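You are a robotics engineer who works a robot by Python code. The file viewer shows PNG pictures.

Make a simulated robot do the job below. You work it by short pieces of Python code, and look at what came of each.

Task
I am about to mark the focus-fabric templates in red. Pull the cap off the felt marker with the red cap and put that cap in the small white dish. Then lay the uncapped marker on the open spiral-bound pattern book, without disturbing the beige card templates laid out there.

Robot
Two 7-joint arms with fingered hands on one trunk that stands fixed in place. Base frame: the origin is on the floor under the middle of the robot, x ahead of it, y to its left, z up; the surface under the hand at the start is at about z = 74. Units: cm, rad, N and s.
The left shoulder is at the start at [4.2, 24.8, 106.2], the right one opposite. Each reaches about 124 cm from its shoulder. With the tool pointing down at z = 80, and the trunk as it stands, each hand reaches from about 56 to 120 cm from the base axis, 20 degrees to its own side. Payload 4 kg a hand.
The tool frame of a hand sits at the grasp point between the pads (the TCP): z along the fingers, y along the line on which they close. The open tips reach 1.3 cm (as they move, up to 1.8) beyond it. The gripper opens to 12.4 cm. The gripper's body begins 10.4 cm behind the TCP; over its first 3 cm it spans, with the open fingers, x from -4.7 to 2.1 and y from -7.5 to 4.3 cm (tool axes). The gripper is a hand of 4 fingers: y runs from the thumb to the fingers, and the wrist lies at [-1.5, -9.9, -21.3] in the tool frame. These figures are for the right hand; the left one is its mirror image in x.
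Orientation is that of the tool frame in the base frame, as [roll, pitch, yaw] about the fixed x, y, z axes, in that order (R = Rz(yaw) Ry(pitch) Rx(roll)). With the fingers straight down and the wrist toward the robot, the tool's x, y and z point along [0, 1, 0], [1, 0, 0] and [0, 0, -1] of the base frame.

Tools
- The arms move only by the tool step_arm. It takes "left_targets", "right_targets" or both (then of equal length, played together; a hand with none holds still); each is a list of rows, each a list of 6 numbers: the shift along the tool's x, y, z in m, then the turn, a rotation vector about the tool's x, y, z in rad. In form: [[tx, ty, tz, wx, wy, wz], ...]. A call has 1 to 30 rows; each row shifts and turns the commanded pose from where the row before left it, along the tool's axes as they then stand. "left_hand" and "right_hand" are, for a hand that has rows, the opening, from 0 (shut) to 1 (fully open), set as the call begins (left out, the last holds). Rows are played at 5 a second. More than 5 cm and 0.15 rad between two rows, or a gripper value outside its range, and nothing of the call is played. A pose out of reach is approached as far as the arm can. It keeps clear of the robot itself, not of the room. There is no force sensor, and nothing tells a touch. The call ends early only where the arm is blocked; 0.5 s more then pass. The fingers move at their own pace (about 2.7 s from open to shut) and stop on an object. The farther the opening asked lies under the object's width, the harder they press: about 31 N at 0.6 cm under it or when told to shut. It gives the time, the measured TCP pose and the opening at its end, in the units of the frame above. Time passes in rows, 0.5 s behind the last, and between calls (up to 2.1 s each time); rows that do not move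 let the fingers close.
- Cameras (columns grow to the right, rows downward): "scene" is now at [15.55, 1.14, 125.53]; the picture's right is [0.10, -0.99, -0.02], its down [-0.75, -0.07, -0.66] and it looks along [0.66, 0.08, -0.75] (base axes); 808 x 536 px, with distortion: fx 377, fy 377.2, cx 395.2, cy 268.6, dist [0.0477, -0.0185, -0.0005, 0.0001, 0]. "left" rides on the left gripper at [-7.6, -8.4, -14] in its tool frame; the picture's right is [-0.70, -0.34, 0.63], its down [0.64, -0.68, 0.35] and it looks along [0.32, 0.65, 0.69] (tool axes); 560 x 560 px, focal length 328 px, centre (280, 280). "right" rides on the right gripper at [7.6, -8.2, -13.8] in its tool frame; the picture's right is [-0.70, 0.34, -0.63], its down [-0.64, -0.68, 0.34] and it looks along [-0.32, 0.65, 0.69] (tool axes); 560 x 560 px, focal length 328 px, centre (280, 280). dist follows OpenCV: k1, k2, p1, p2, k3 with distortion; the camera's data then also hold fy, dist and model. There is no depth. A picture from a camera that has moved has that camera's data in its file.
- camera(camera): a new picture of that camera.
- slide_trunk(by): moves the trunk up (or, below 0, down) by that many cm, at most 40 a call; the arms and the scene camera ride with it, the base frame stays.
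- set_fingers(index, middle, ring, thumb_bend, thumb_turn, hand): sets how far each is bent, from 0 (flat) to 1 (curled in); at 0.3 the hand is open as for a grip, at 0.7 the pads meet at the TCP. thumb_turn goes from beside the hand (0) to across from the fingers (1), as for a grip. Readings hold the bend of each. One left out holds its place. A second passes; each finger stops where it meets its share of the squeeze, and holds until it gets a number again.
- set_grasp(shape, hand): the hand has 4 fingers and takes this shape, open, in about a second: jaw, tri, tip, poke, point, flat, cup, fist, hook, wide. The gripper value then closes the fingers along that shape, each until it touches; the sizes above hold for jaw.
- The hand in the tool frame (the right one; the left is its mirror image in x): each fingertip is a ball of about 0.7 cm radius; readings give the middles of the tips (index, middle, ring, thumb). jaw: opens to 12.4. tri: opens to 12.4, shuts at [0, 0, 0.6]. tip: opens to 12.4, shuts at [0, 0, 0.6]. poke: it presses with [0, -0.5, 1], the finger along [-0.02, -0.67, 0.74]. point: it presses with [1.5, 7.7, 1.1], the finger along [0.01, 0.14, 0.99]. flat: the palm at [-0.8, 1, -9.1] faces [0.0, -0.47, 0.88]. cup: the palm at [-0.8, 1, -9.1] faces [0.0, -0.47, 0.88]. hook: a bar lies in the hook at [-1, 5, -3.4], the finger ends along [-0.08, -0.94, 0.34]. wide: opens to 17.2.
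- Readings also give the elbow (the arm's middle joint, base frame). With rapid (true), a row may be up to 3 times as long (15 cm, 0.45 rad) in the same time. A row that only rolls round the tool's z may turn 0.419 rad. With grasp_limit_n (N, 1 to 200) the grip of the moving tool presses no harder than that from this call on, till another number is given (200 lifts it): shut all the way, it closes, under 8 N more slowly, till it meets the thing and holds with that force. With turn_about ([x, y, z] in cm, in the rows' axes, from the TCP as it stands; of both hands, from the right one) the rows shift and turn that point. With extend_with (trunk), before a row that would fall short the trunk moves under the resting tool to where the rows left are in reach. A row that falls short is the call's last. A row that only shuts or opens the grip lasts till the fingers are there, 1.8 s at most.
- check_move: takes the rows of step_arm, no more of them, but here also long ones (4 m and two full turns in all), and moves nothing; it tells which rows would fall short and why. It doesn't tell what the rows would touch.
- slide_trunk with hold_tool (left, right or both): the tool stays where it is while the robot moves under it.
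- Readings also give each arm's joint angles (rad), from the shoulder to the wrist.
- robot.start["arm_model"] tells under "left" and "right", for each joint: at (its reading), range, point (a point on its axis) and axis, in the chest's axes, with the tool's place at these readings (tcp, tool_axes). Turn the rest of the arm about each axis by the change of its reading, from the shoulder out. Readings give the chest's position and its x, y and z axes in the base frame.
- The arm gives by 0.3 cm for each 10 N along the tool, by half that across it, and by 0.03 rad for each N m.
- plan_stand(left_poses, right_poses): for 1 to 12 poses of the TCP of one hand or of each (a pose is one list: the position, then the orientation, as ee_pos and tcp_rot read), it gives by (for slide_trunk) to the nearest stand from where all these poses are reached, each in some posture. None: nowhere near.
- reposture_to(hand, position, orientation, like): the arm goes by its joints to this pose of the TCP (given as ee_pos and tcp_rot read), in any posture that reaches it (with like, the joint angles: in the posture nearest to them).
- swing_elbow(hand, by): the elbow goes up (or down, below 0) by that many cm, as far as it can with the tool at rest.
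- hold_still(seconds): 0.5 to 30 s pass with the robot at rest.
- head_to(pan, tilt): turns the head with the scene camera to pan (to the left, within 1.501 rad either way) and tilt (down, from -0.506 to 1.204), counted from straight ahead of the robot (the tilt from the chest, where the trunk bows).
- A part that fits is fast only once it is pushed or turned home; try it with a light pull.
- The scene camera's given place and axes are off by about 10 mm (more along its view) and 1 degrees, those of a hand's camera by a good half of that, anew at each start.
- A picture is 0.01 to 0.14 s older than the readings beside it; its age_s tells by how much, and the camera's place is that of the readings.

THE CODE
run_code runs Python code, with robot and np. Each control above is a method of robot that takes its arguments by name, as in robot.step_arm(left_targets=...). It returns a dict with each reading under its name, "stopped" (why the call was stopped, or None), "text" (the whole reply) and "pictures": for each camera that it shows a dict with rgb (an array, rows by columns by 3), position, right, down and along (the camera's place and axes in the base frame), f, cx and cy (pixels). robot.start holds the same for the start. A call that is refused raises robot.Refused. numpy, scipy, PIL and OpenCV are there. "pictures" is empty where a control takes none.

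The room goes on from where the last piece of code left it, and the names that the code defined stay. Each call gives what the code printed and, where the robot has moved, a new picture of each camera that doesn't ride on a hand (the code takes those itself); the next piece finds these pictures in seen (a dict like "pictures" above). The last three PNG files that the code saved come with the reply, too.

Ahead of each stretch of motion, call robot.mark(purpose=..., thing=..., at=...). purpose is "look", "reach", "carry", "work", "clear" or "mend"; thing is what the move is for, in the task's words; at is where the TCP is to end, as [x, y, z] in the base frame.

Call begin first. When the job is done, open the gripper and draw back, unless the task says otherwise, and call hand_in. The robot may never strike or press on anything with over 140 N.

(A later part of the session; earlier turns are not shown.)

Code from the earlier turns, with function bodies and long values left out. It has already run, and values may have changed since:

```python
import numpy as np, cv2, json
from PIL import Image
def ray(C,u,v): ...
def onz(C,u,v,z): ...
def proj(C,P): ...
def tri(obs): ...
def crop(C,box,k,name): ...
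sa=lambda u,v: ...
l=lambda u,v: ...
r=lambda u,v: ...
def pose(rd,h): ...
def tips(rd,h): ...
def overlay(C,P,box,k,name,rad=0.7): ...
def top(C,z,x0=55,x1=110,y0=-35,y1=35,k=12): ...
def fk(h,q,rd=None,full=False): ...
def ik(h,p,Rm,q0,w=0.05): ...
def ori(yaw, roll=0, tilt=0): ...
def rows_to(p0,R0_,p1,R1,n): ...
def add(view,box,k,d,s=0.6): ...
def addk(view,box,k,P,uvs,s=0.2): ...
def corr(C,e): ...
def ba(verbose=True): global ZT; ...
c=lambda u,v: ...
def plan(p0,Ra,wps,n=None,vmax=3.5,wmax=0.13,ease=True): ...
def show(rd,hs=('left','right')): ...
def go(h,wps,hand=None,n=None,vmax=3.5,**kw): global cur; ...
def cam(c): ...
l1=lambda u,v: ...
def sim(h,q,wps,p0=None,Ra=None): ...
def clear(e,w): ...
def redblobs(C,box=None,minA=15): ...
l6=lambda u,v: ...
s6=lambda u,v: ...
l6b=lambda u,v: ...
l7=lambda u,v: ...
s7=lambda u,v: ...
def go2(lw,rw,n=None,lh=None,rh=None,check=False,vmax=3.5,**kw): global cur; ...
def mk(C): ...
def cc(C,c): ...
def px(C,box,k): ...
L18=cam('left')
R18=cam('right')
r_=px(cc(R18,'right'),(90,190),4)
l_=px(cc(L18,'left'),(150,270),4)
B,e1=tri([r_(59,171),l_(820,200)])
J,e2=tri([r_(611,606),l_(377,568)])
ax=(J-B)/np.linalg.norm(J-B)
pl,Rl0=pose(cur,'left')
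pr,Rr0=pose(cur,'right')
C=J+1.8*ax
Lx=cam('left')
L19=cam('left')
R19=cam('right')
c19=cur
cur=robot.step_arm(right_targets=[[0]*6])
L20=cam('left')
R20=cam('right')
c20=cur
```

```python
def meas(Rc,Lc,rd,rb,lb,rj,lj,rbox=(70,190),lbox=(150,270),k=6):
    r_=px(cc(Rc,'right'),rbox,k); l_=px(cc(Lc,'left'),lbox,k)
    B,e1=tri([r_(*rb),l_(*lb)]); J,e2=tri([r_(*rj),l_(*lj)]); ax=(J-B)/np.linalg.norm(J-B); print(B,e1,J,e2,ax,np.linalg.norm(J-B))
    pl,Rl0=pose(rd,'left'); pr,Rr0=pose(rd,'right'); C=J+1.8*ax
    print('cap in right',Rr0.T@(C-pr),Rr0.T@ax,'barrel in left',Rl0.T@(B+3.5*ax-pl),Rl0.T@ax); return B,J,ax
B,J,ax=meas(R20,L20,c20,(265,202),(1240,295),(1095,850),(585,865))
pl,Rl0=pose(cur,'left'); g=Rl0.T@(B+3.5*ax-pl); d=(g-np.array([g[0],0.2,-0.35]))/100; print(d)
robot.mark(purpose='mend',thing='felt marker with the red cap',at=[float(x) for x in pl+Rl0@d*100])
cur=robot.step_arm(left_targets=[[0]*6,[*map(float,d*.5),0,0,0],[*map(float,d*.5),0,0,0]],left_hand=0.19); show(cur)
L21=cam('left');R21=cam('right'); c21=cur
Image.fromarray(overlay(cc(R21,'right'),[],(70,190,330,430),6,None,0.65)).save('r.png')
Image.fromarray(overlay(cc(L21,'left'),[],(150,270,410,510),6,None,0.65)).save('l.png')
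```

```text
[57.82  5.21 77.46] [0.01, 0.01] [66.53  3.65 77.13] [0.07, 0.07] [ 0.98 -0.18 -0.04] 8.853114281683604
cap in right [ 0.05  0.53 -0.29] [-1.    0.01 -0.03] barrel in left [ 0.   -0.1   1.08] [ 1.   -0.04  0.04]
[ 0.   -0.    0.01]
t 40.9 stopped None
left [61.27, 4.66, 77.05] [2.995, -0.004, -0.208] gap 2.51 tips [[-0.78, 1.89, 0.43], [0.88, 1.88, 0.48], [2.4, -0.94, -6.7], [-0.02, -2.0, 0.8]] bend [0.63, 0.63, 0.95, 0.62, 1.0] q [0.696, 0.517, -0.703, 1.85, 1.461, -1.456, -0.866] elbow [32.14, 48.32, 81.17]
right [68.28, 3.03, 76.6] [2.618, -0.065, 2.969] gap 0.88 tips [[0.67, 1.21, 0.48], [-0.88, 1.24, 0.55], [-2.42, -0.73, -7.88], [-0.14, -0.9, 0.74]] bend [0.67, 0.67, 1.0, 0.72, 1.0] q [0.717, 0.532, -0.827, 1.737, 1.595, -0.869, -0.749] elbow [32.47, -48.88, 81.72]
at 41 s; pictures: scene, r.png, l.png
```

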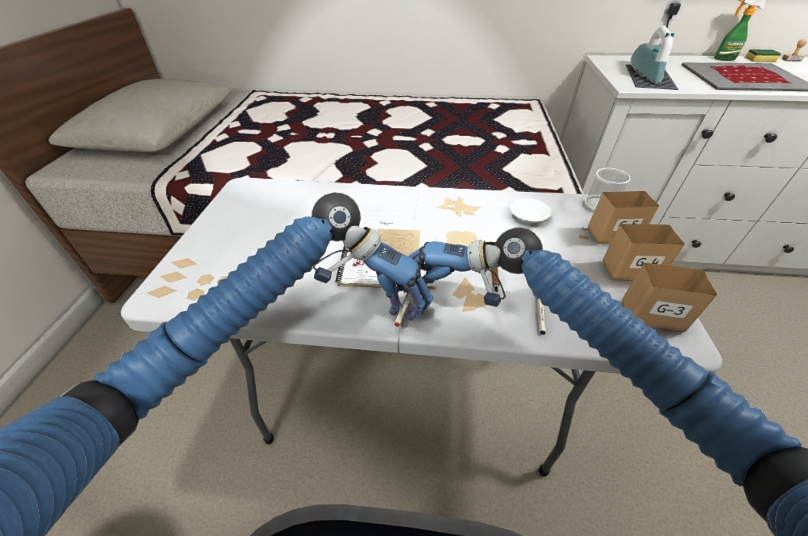

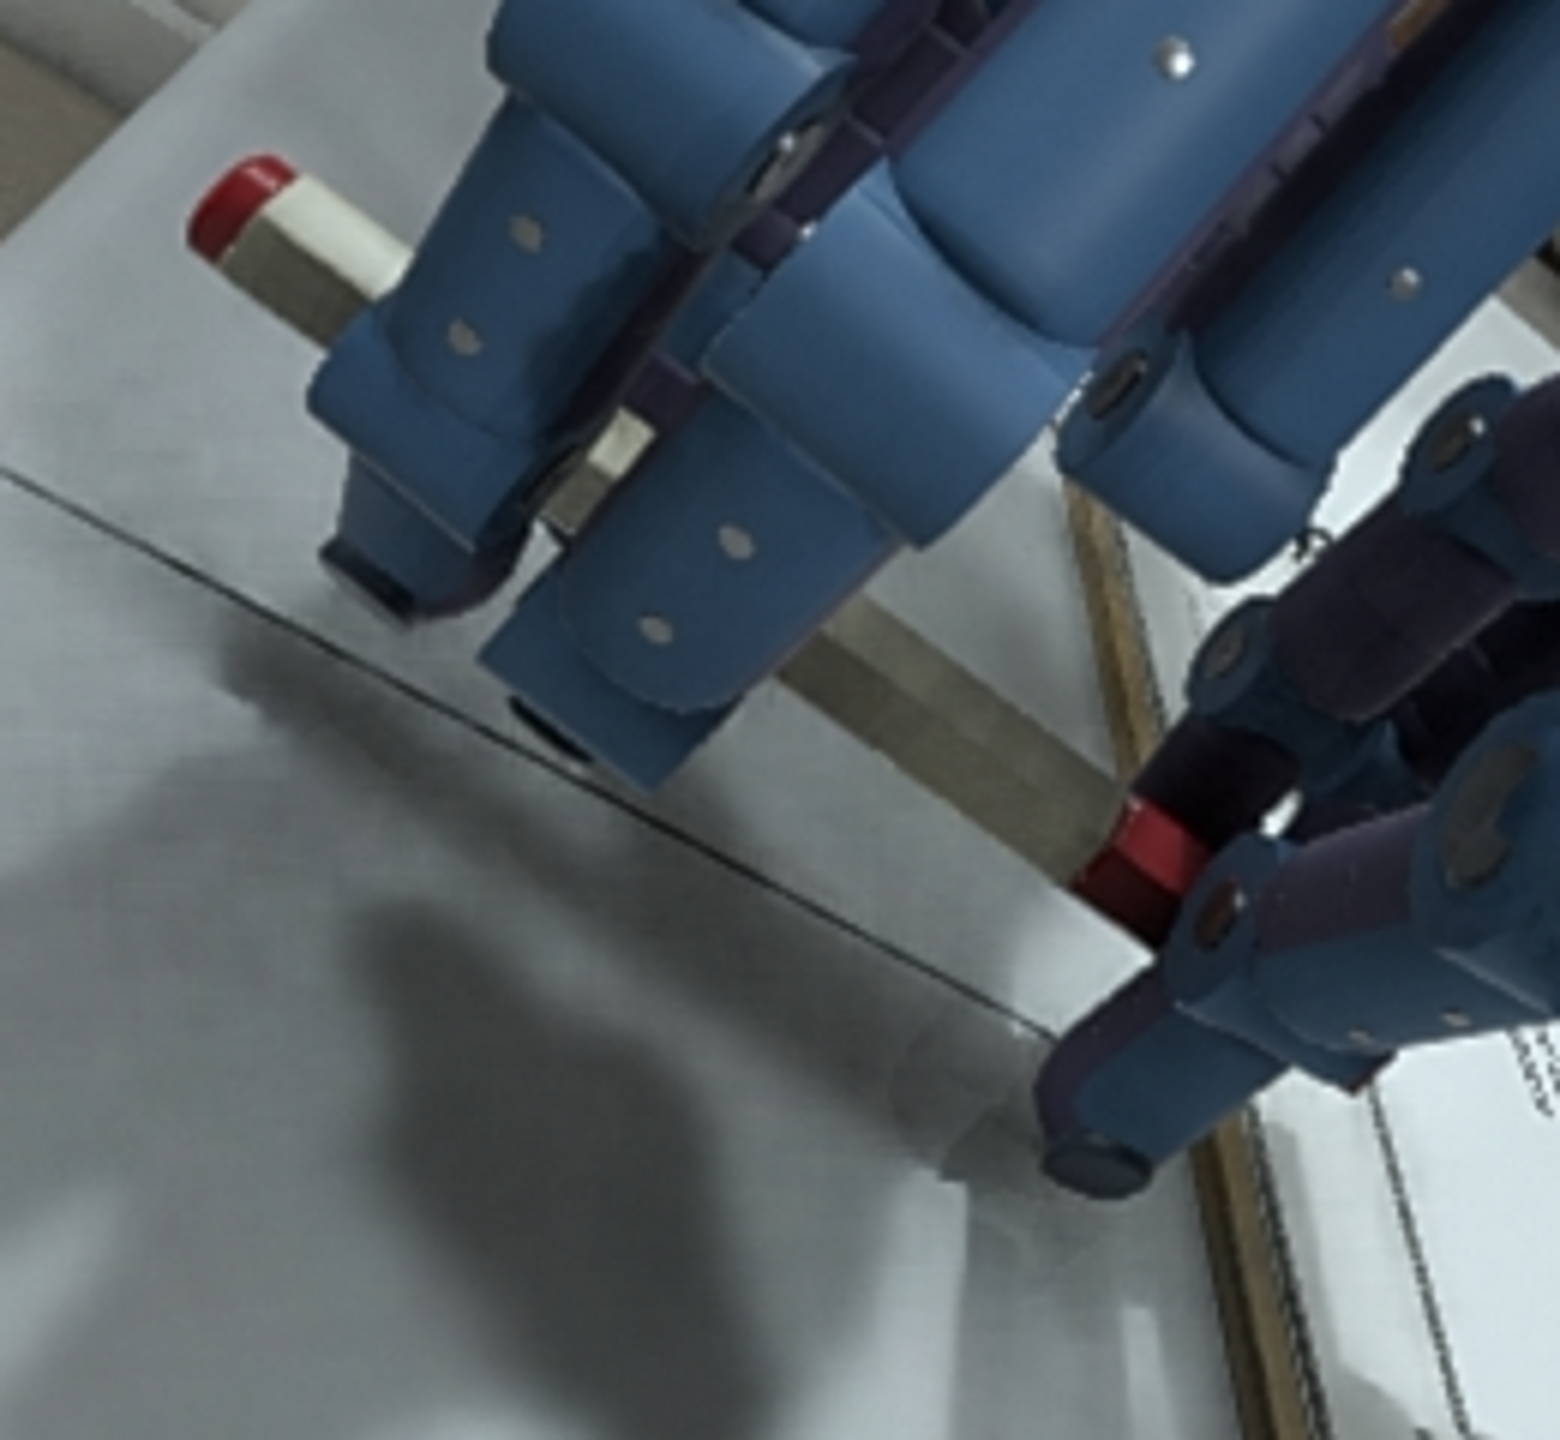

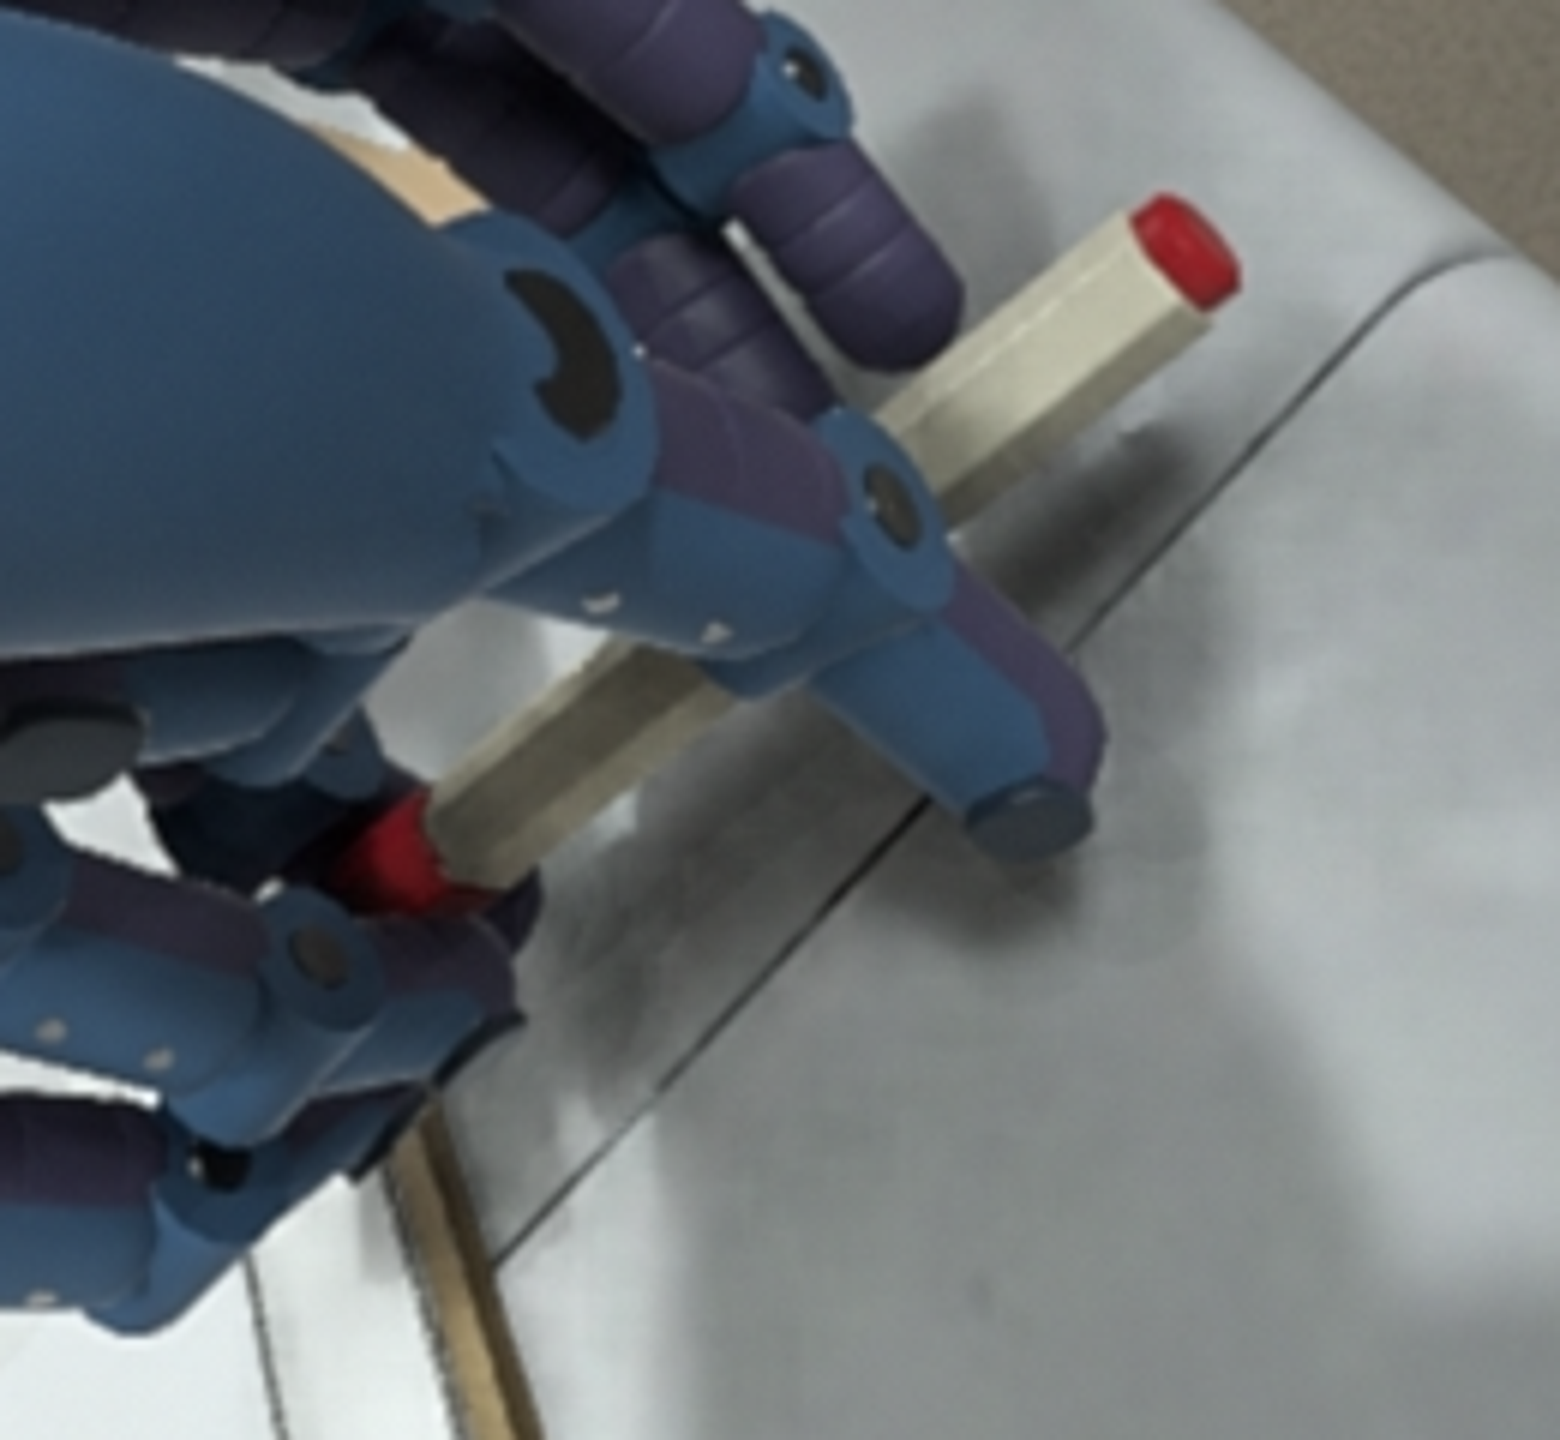

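```python
B,J,ax=meas(R21,L21,c21,(260,222),(1168,267),(1103,838),(463,838))
pl,Rl0=pose(cur,'left'); g=Rl0.T@(B+3.5*ax-pl); d=np.clip(g-np.array([g[0],0.25,-0.4]),-.6,.6)/100; print(d*100)
if np.linalg.norm(d)<0.0015: d=d*0
robot.mark(purpose='reach',thing='felt marker with the red cap',at=[float(x) for x in pl+Rl0@d*100])
cur=robot.step_arm(left_targets=[[*map(float,d),0,0,0],[0]*6,[0]*6,[0]*6],left_hand=0.0,grasp_limit_n=15); show(cur)
L22=cam('left');R22=cam('right'); c22=cur
Image.fromarray(overlay(cc(R22,'right'),[],(70,190,330,430),6,None,0.65)).save('r.png')
Image.fromarray(overlay(cc(L22,'left'),[],(150,270,410,510),6,None,0.65)).save('l.png')
```

```text
[57.89  5.34 77.01] [0.06, 0.06] [66.63  3.59 77.1 ] [0.06, 0.06] [ 0.98 -0.2   0.01] 8.914595628603296
cap in right [-0.04  0.45 -0.34] [-1.    0.02 -0.08] barrel in left [ 0.05 -0.    0.  ] [ 1.   -0.01 -0.01]
[ 0.   -0.25  0.4 ]
t 42.1 stopped None
left [61.41, 4.97, 76.57] [2.995, -0.004, -0.208] gap 0.75 tips [[-0.98, 1.07, 0.48], [0.76, 0.74, 0.51], [2.4, -0.94, -6.7], [-0.02, -1.15, 0.77]] bend [0.67, 0.69, 0.95, 0.67, 1.0] q [0.691, 0.52, -0.705, 1.847, 1.461, -1.452, -0.876] elbow [31.88, 48.47, 80.82]
right [68.3, 3.07, 76.53] [2.618, -0.065, 2.969] gap 0.89 tips [[0.67, 1.21, 0.48], [-0.88, 1.24, 0.55], [-2.42, -0.73, -7.88], [0.03, -0.86, 0.75]] bend [0.67, 0.67, 1.0, 0.72, 1.0] q [0.717, 0.532, -0.827, 1.737, 1.597, -0.869, -0.749] elbow [32.47, -48.88, 81.72]
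at 42 s; pictures: scene, r.png, l.png
```

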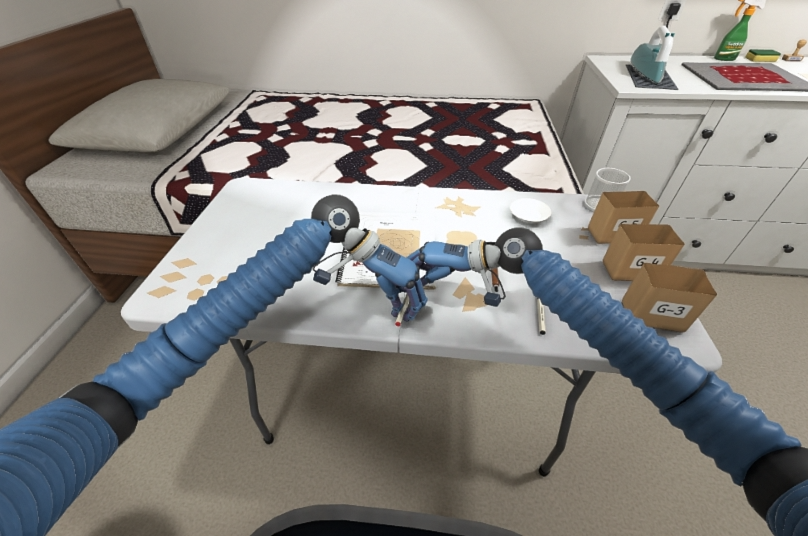

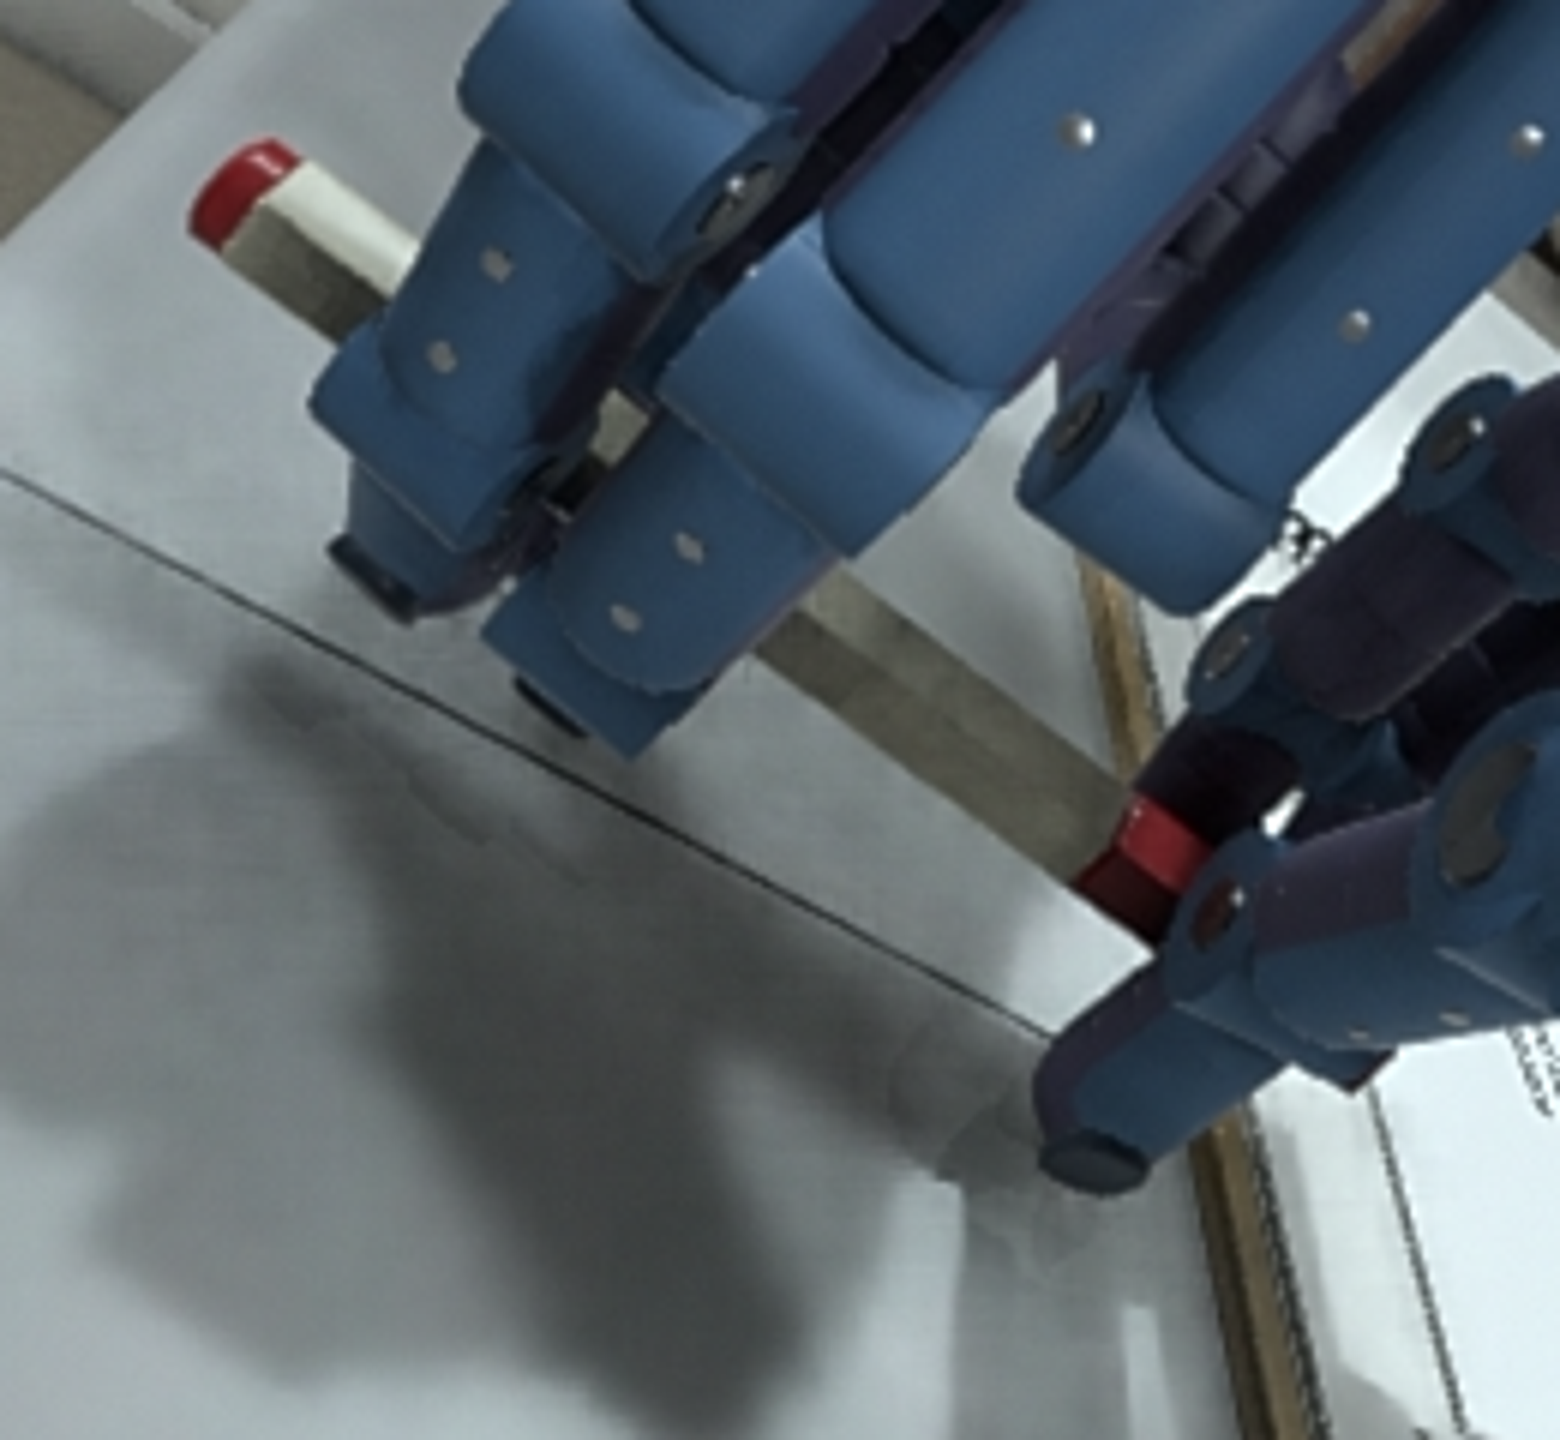

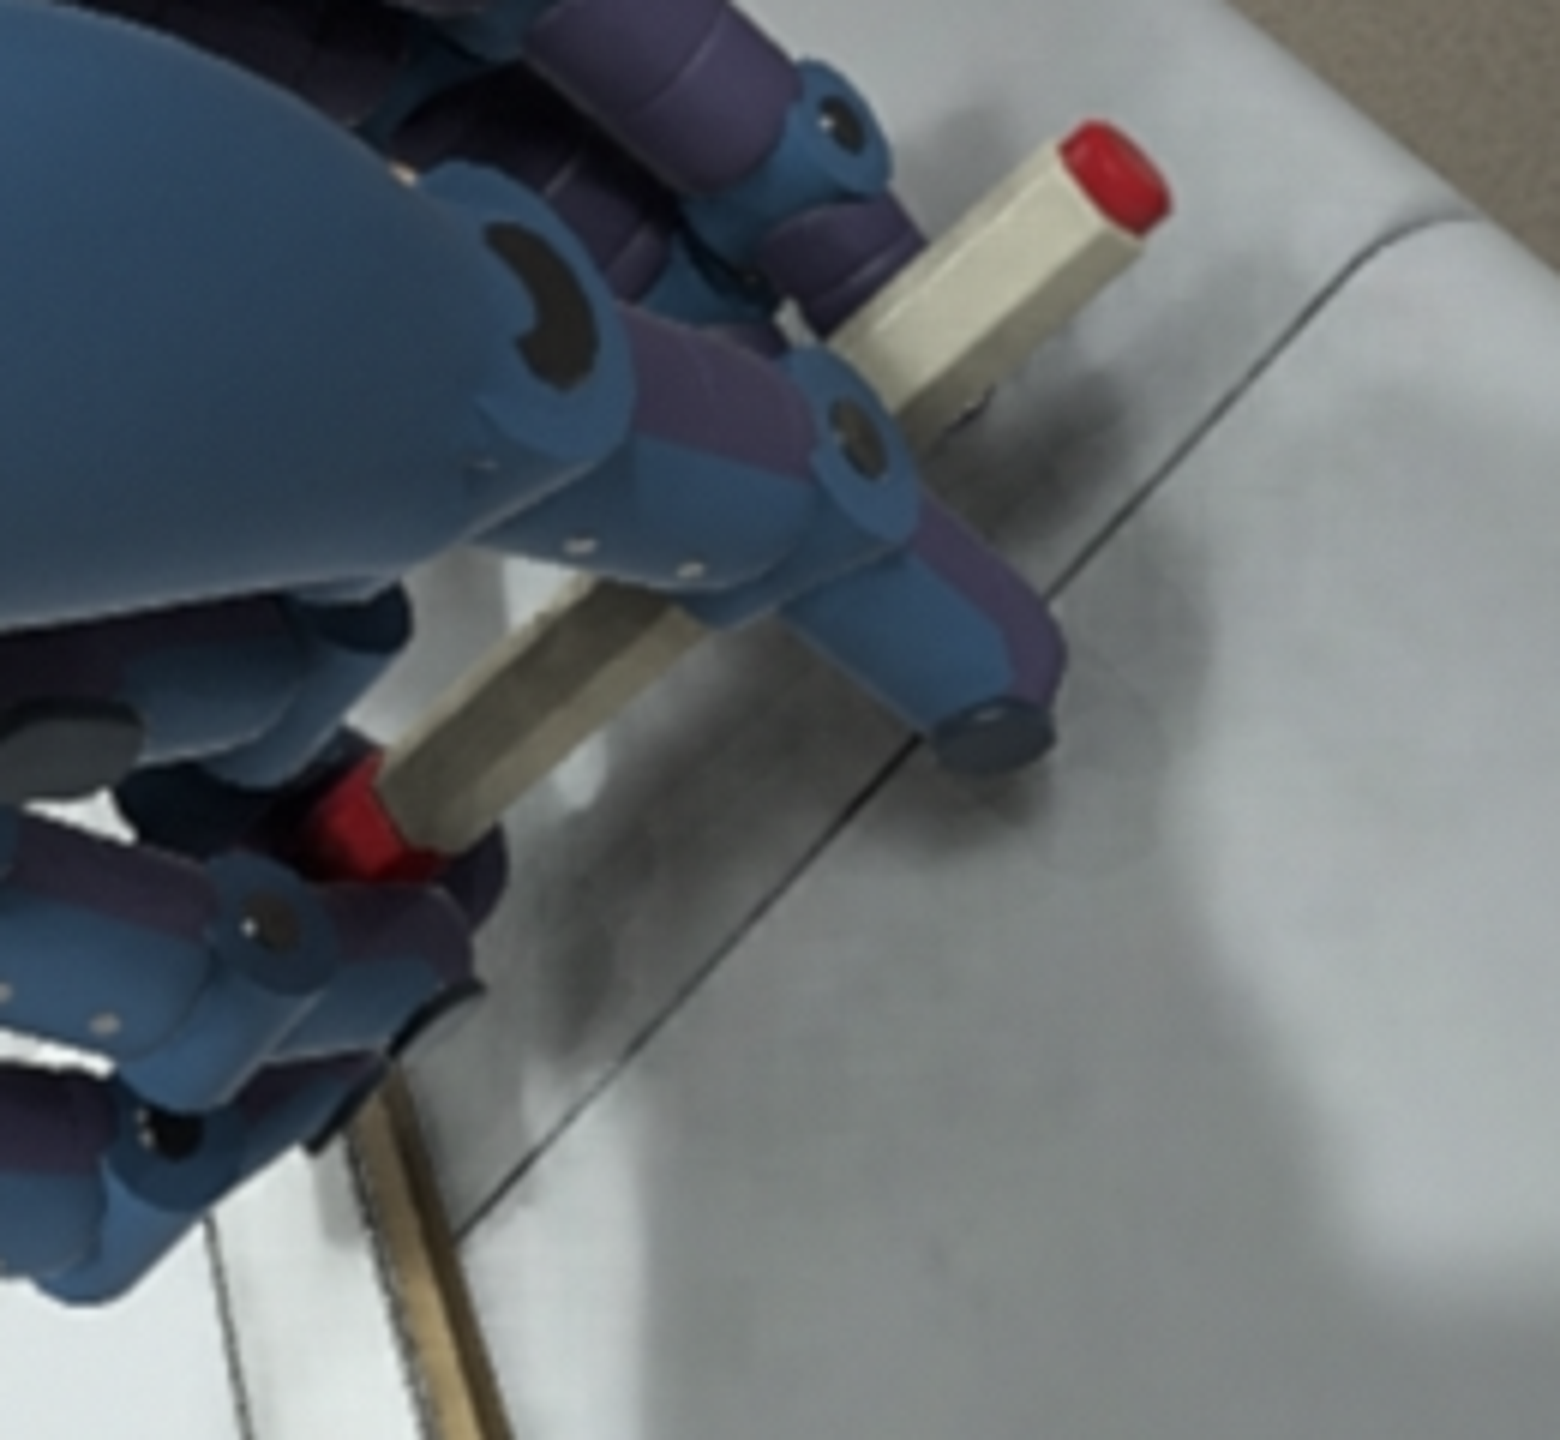

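```python
B,J,ax=meas(R22,L22,c22,(262,207),(1098,195),(1103,835),(420,803))
pl,Rl0=pose(cur,'left'); pr,Rr0=pose(cur,'right')
def rowsw(Rm,ds): return [[*map(float,Rm.T@np.array(d)/100),0,0,0] for d in ds]
up=np.array([0,0,1.]); Z=np.zeros(3)
dl=[up*.4,up*.7,up*.4,Z,Z,Z,Z]; dr=[up*.4,up*.7,up*.4,ax*.2,ax*.35,ax*.35,ax*.4]
robot.mark(purpose='work',thing='red cap',at=[float(x) for x in pr+up*1.5+ax*4.5])
cur=robot.step_arm(left_targets=rowsw(Rl0,dl),right_targets=rowsw(Rr0,dr),grasp_limit_n=25); show(cur)
L23=cam('left');R23=cam('right'); c23=cur
Image.fromarray(overlay(cc(R23,'right'),[],(70,190,330,430),6,None,0.65)).save('r.png')
Image.fromarray(overlay(cc(L23,'left'),[],(150,270,410,510),6,None,0.65)).save('l.png')
```

```text
[57.93  5.05 77.31] [0.02, 0.02] [66.66  3.58 77.2 ] [0.02, 0.02] [ 0.99 -0.17 -0.01] 8.860676033019534
cap in right [-0.06  0.52 -0.45] [-1.    0.03 -0.04] barrel in left [ 0.07  0.59 -0.62] [ 1.   -0.04  0.01]
t 44.0 stopped None
left [61.48, 4.92, 78.2] [2.993, -0.008, -0.2] gap 0.0 tips [[-1.2, 0.89, 0.54], [0.67, 0.15, 0.31], [2.38, -0.63, -8.0], [-0.13, -0.21, 0.77]] bend [0.68, 0.72, 1.0, 0.73, 1.0] q [0.705, 0.522, -0.696, 1.861, 1.468, -1.459, -0.852] elbow [32.4, 48.64, 81.58]
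right [69.43, 2.77, 77.95] [2.618, -0.066, 2.97] gap 0.0 tips [[0.84, 0.8, 0.54], [-1.0, 0.44, 0.27], [-2.4, -0.59, -7.91], [0.01, 0.27, 0.57]] bend [0.69, 0.71, 1.0, 0.75, 1.0] q [0.742, 0.525, -0.817, 1.719, 1.609, -0.89, -0.745] elbow [33.22, -48.57, 82.16]
at 44 s; pictures: scene, r.png, l.png
```

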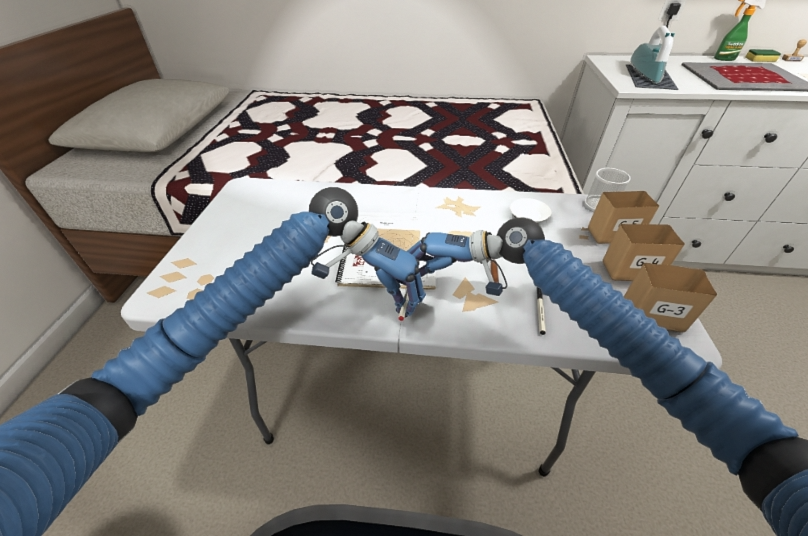

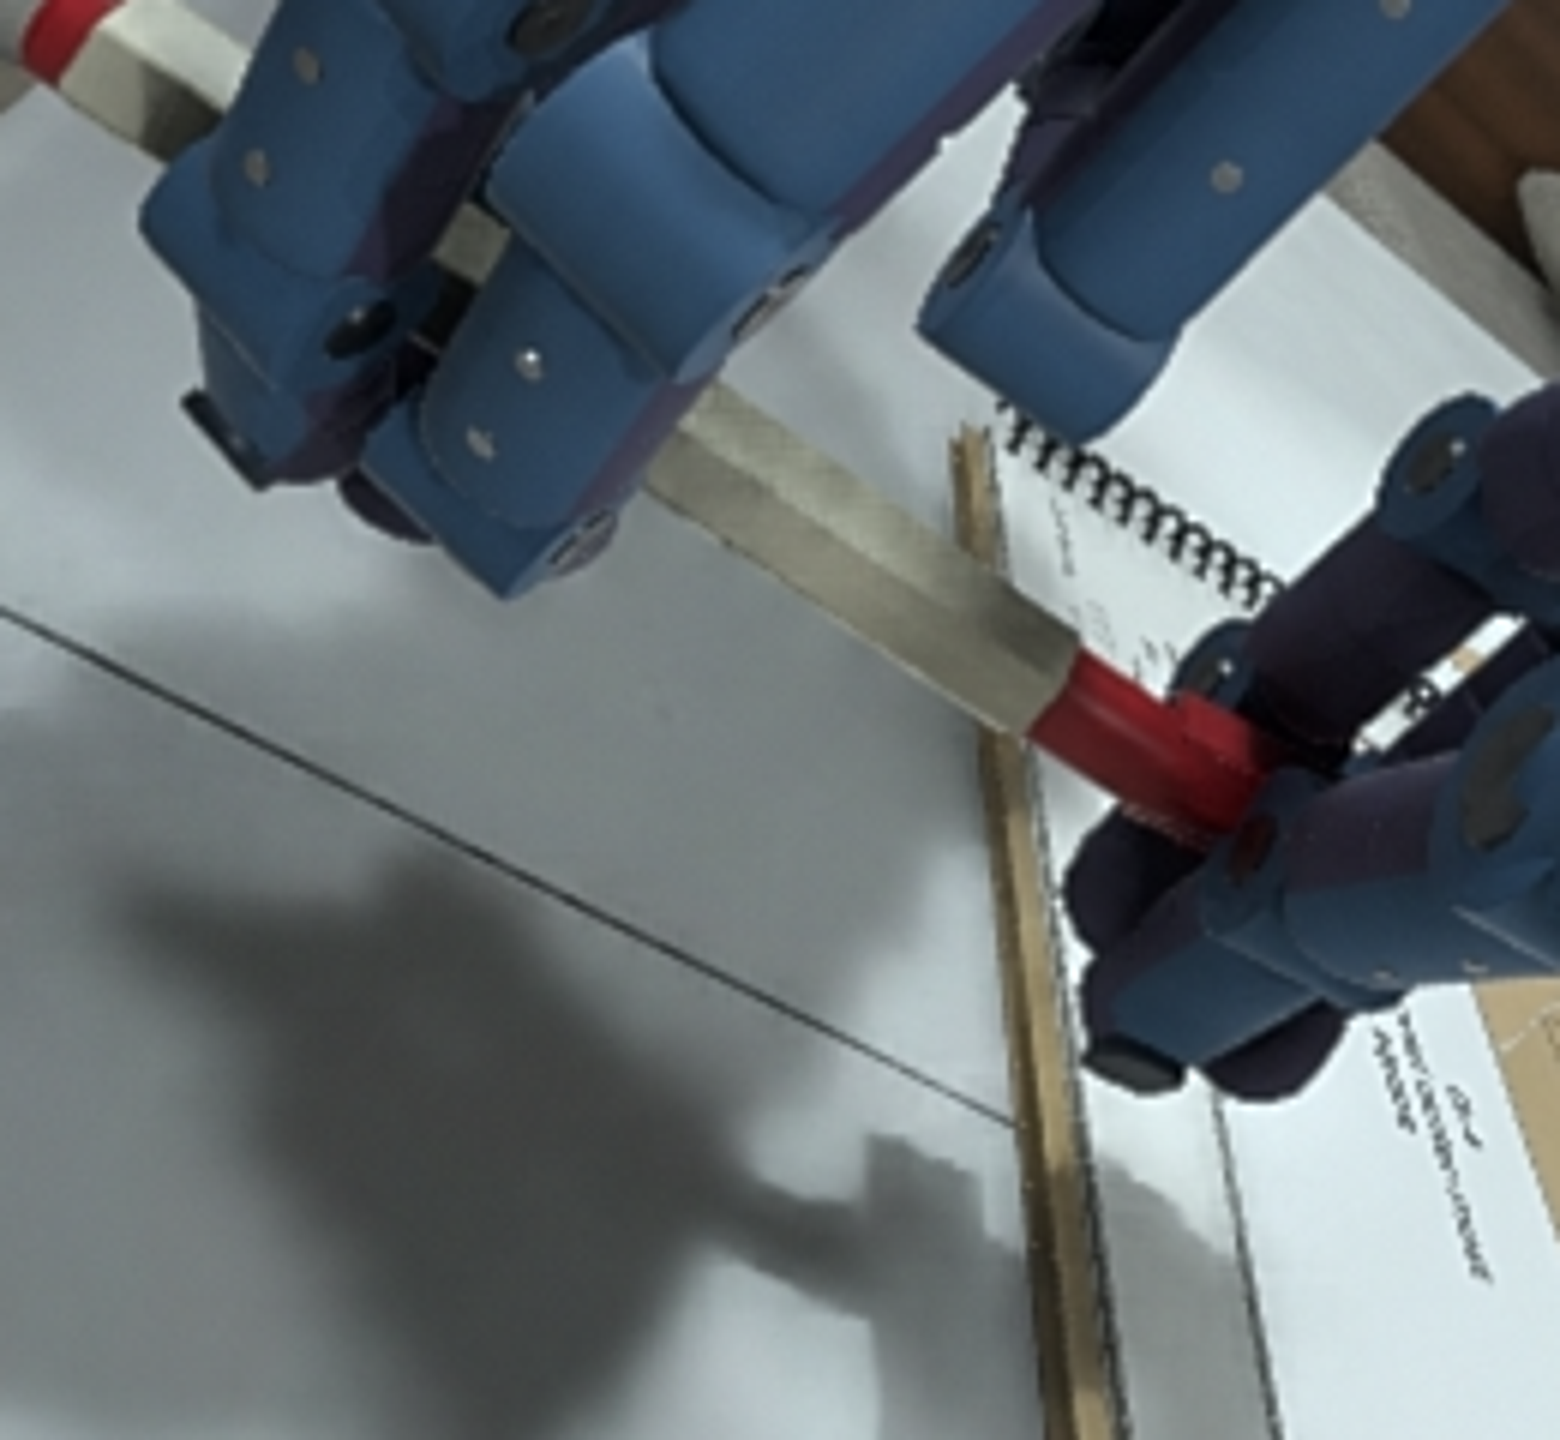

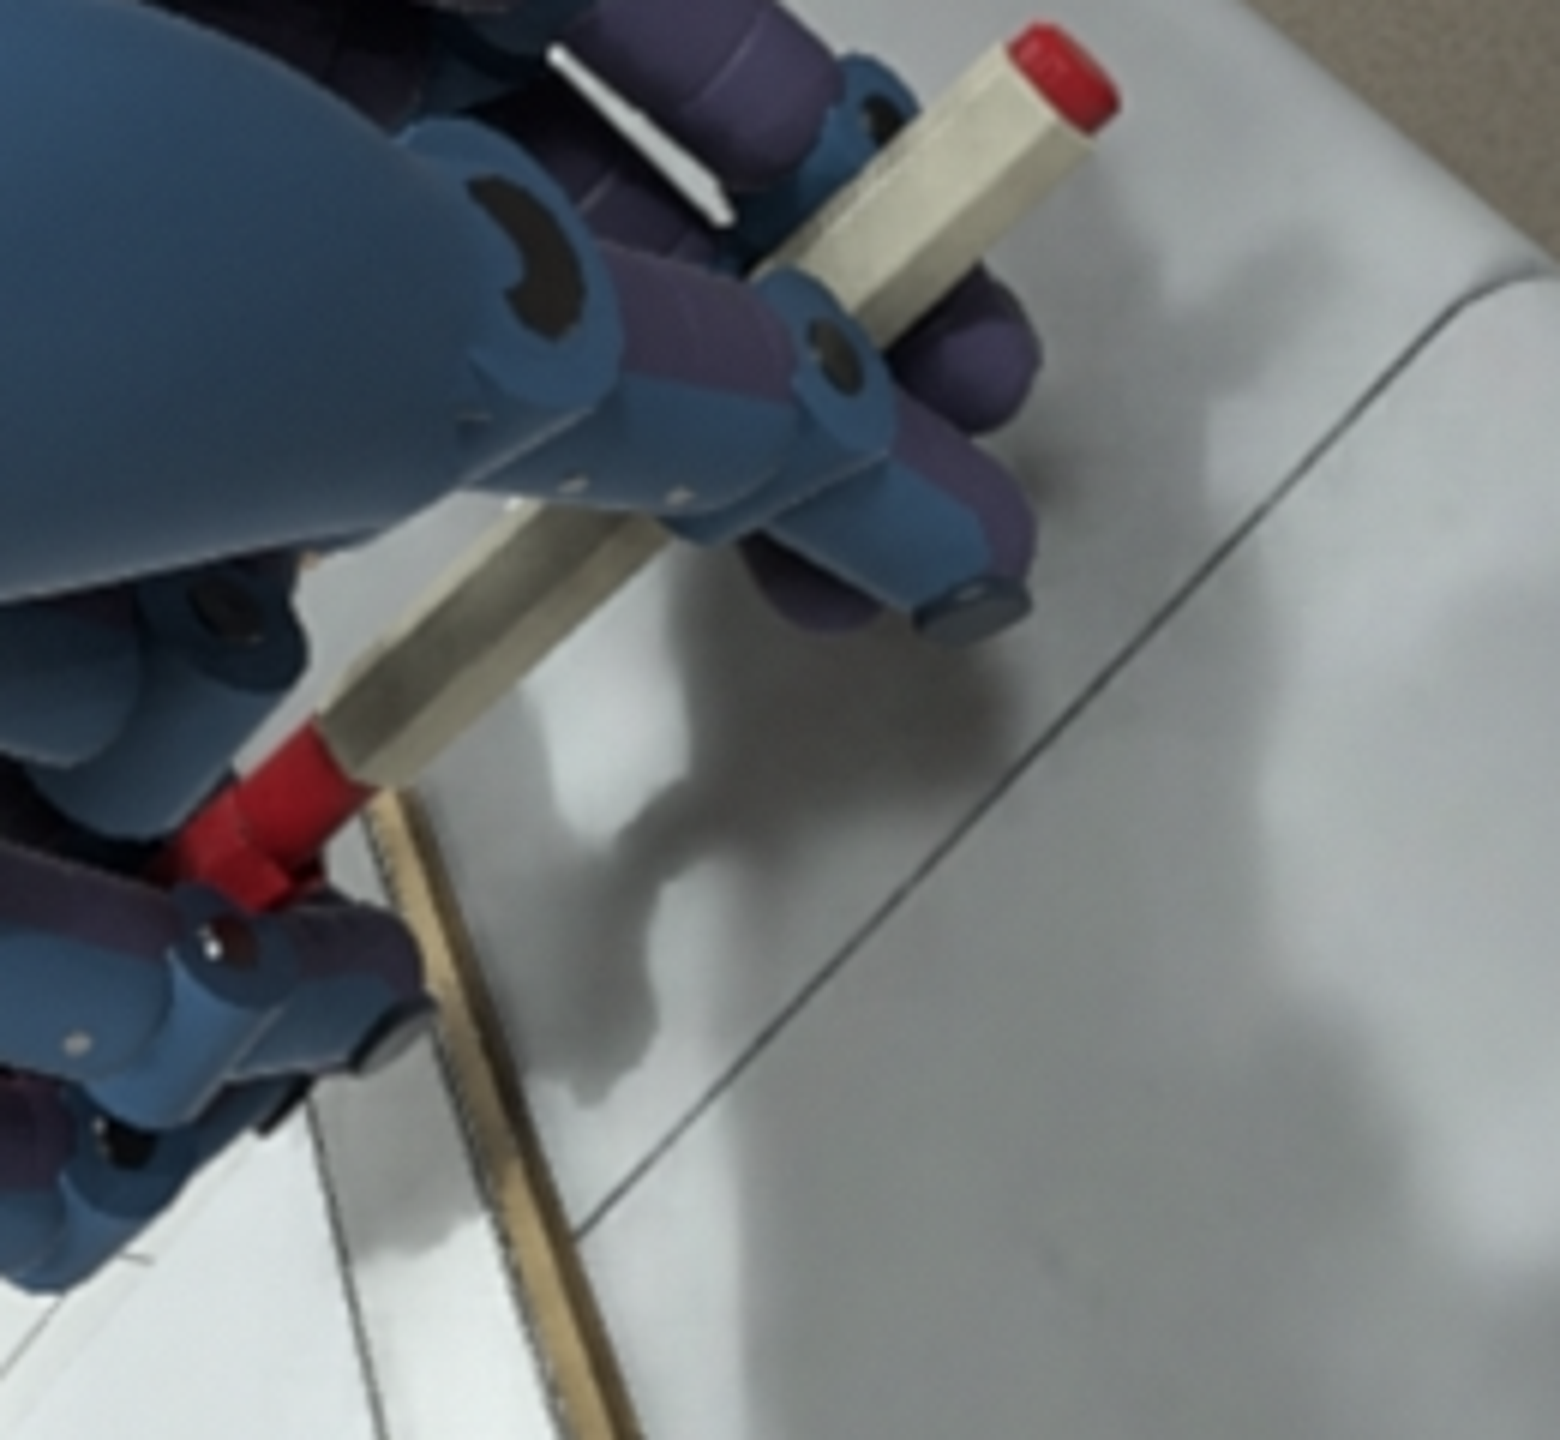

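```python
R24=cam('right');L24=cam('left');S24=cam('scene')
B,J,ax=meas(R23,L23,c23,(88,47),(1047,97),(1053,686),(352,750))
crop(R24,(50,170,330,400),6,'r.png'); crop(L24,(120,250,380,500),6,'l.png'); crop(S24,(360,230,470,340),14,'a.png')
```

```text
[57.57  4.52 79.35] [0.05, 0.05] [66.47  3.5  79.64] [0.06, 0.06] [ 0.99 -0.11  0.03] 8.958917702628936
cap in right [ 1.36  1.1  -1.28] [-0.99  0.1  -0.06] barrel in left [-0.26  1.05 -1.12] [ 1.   -0.08 -0.04]
at 44 s; pictures: r.png, l.png, a.png
```

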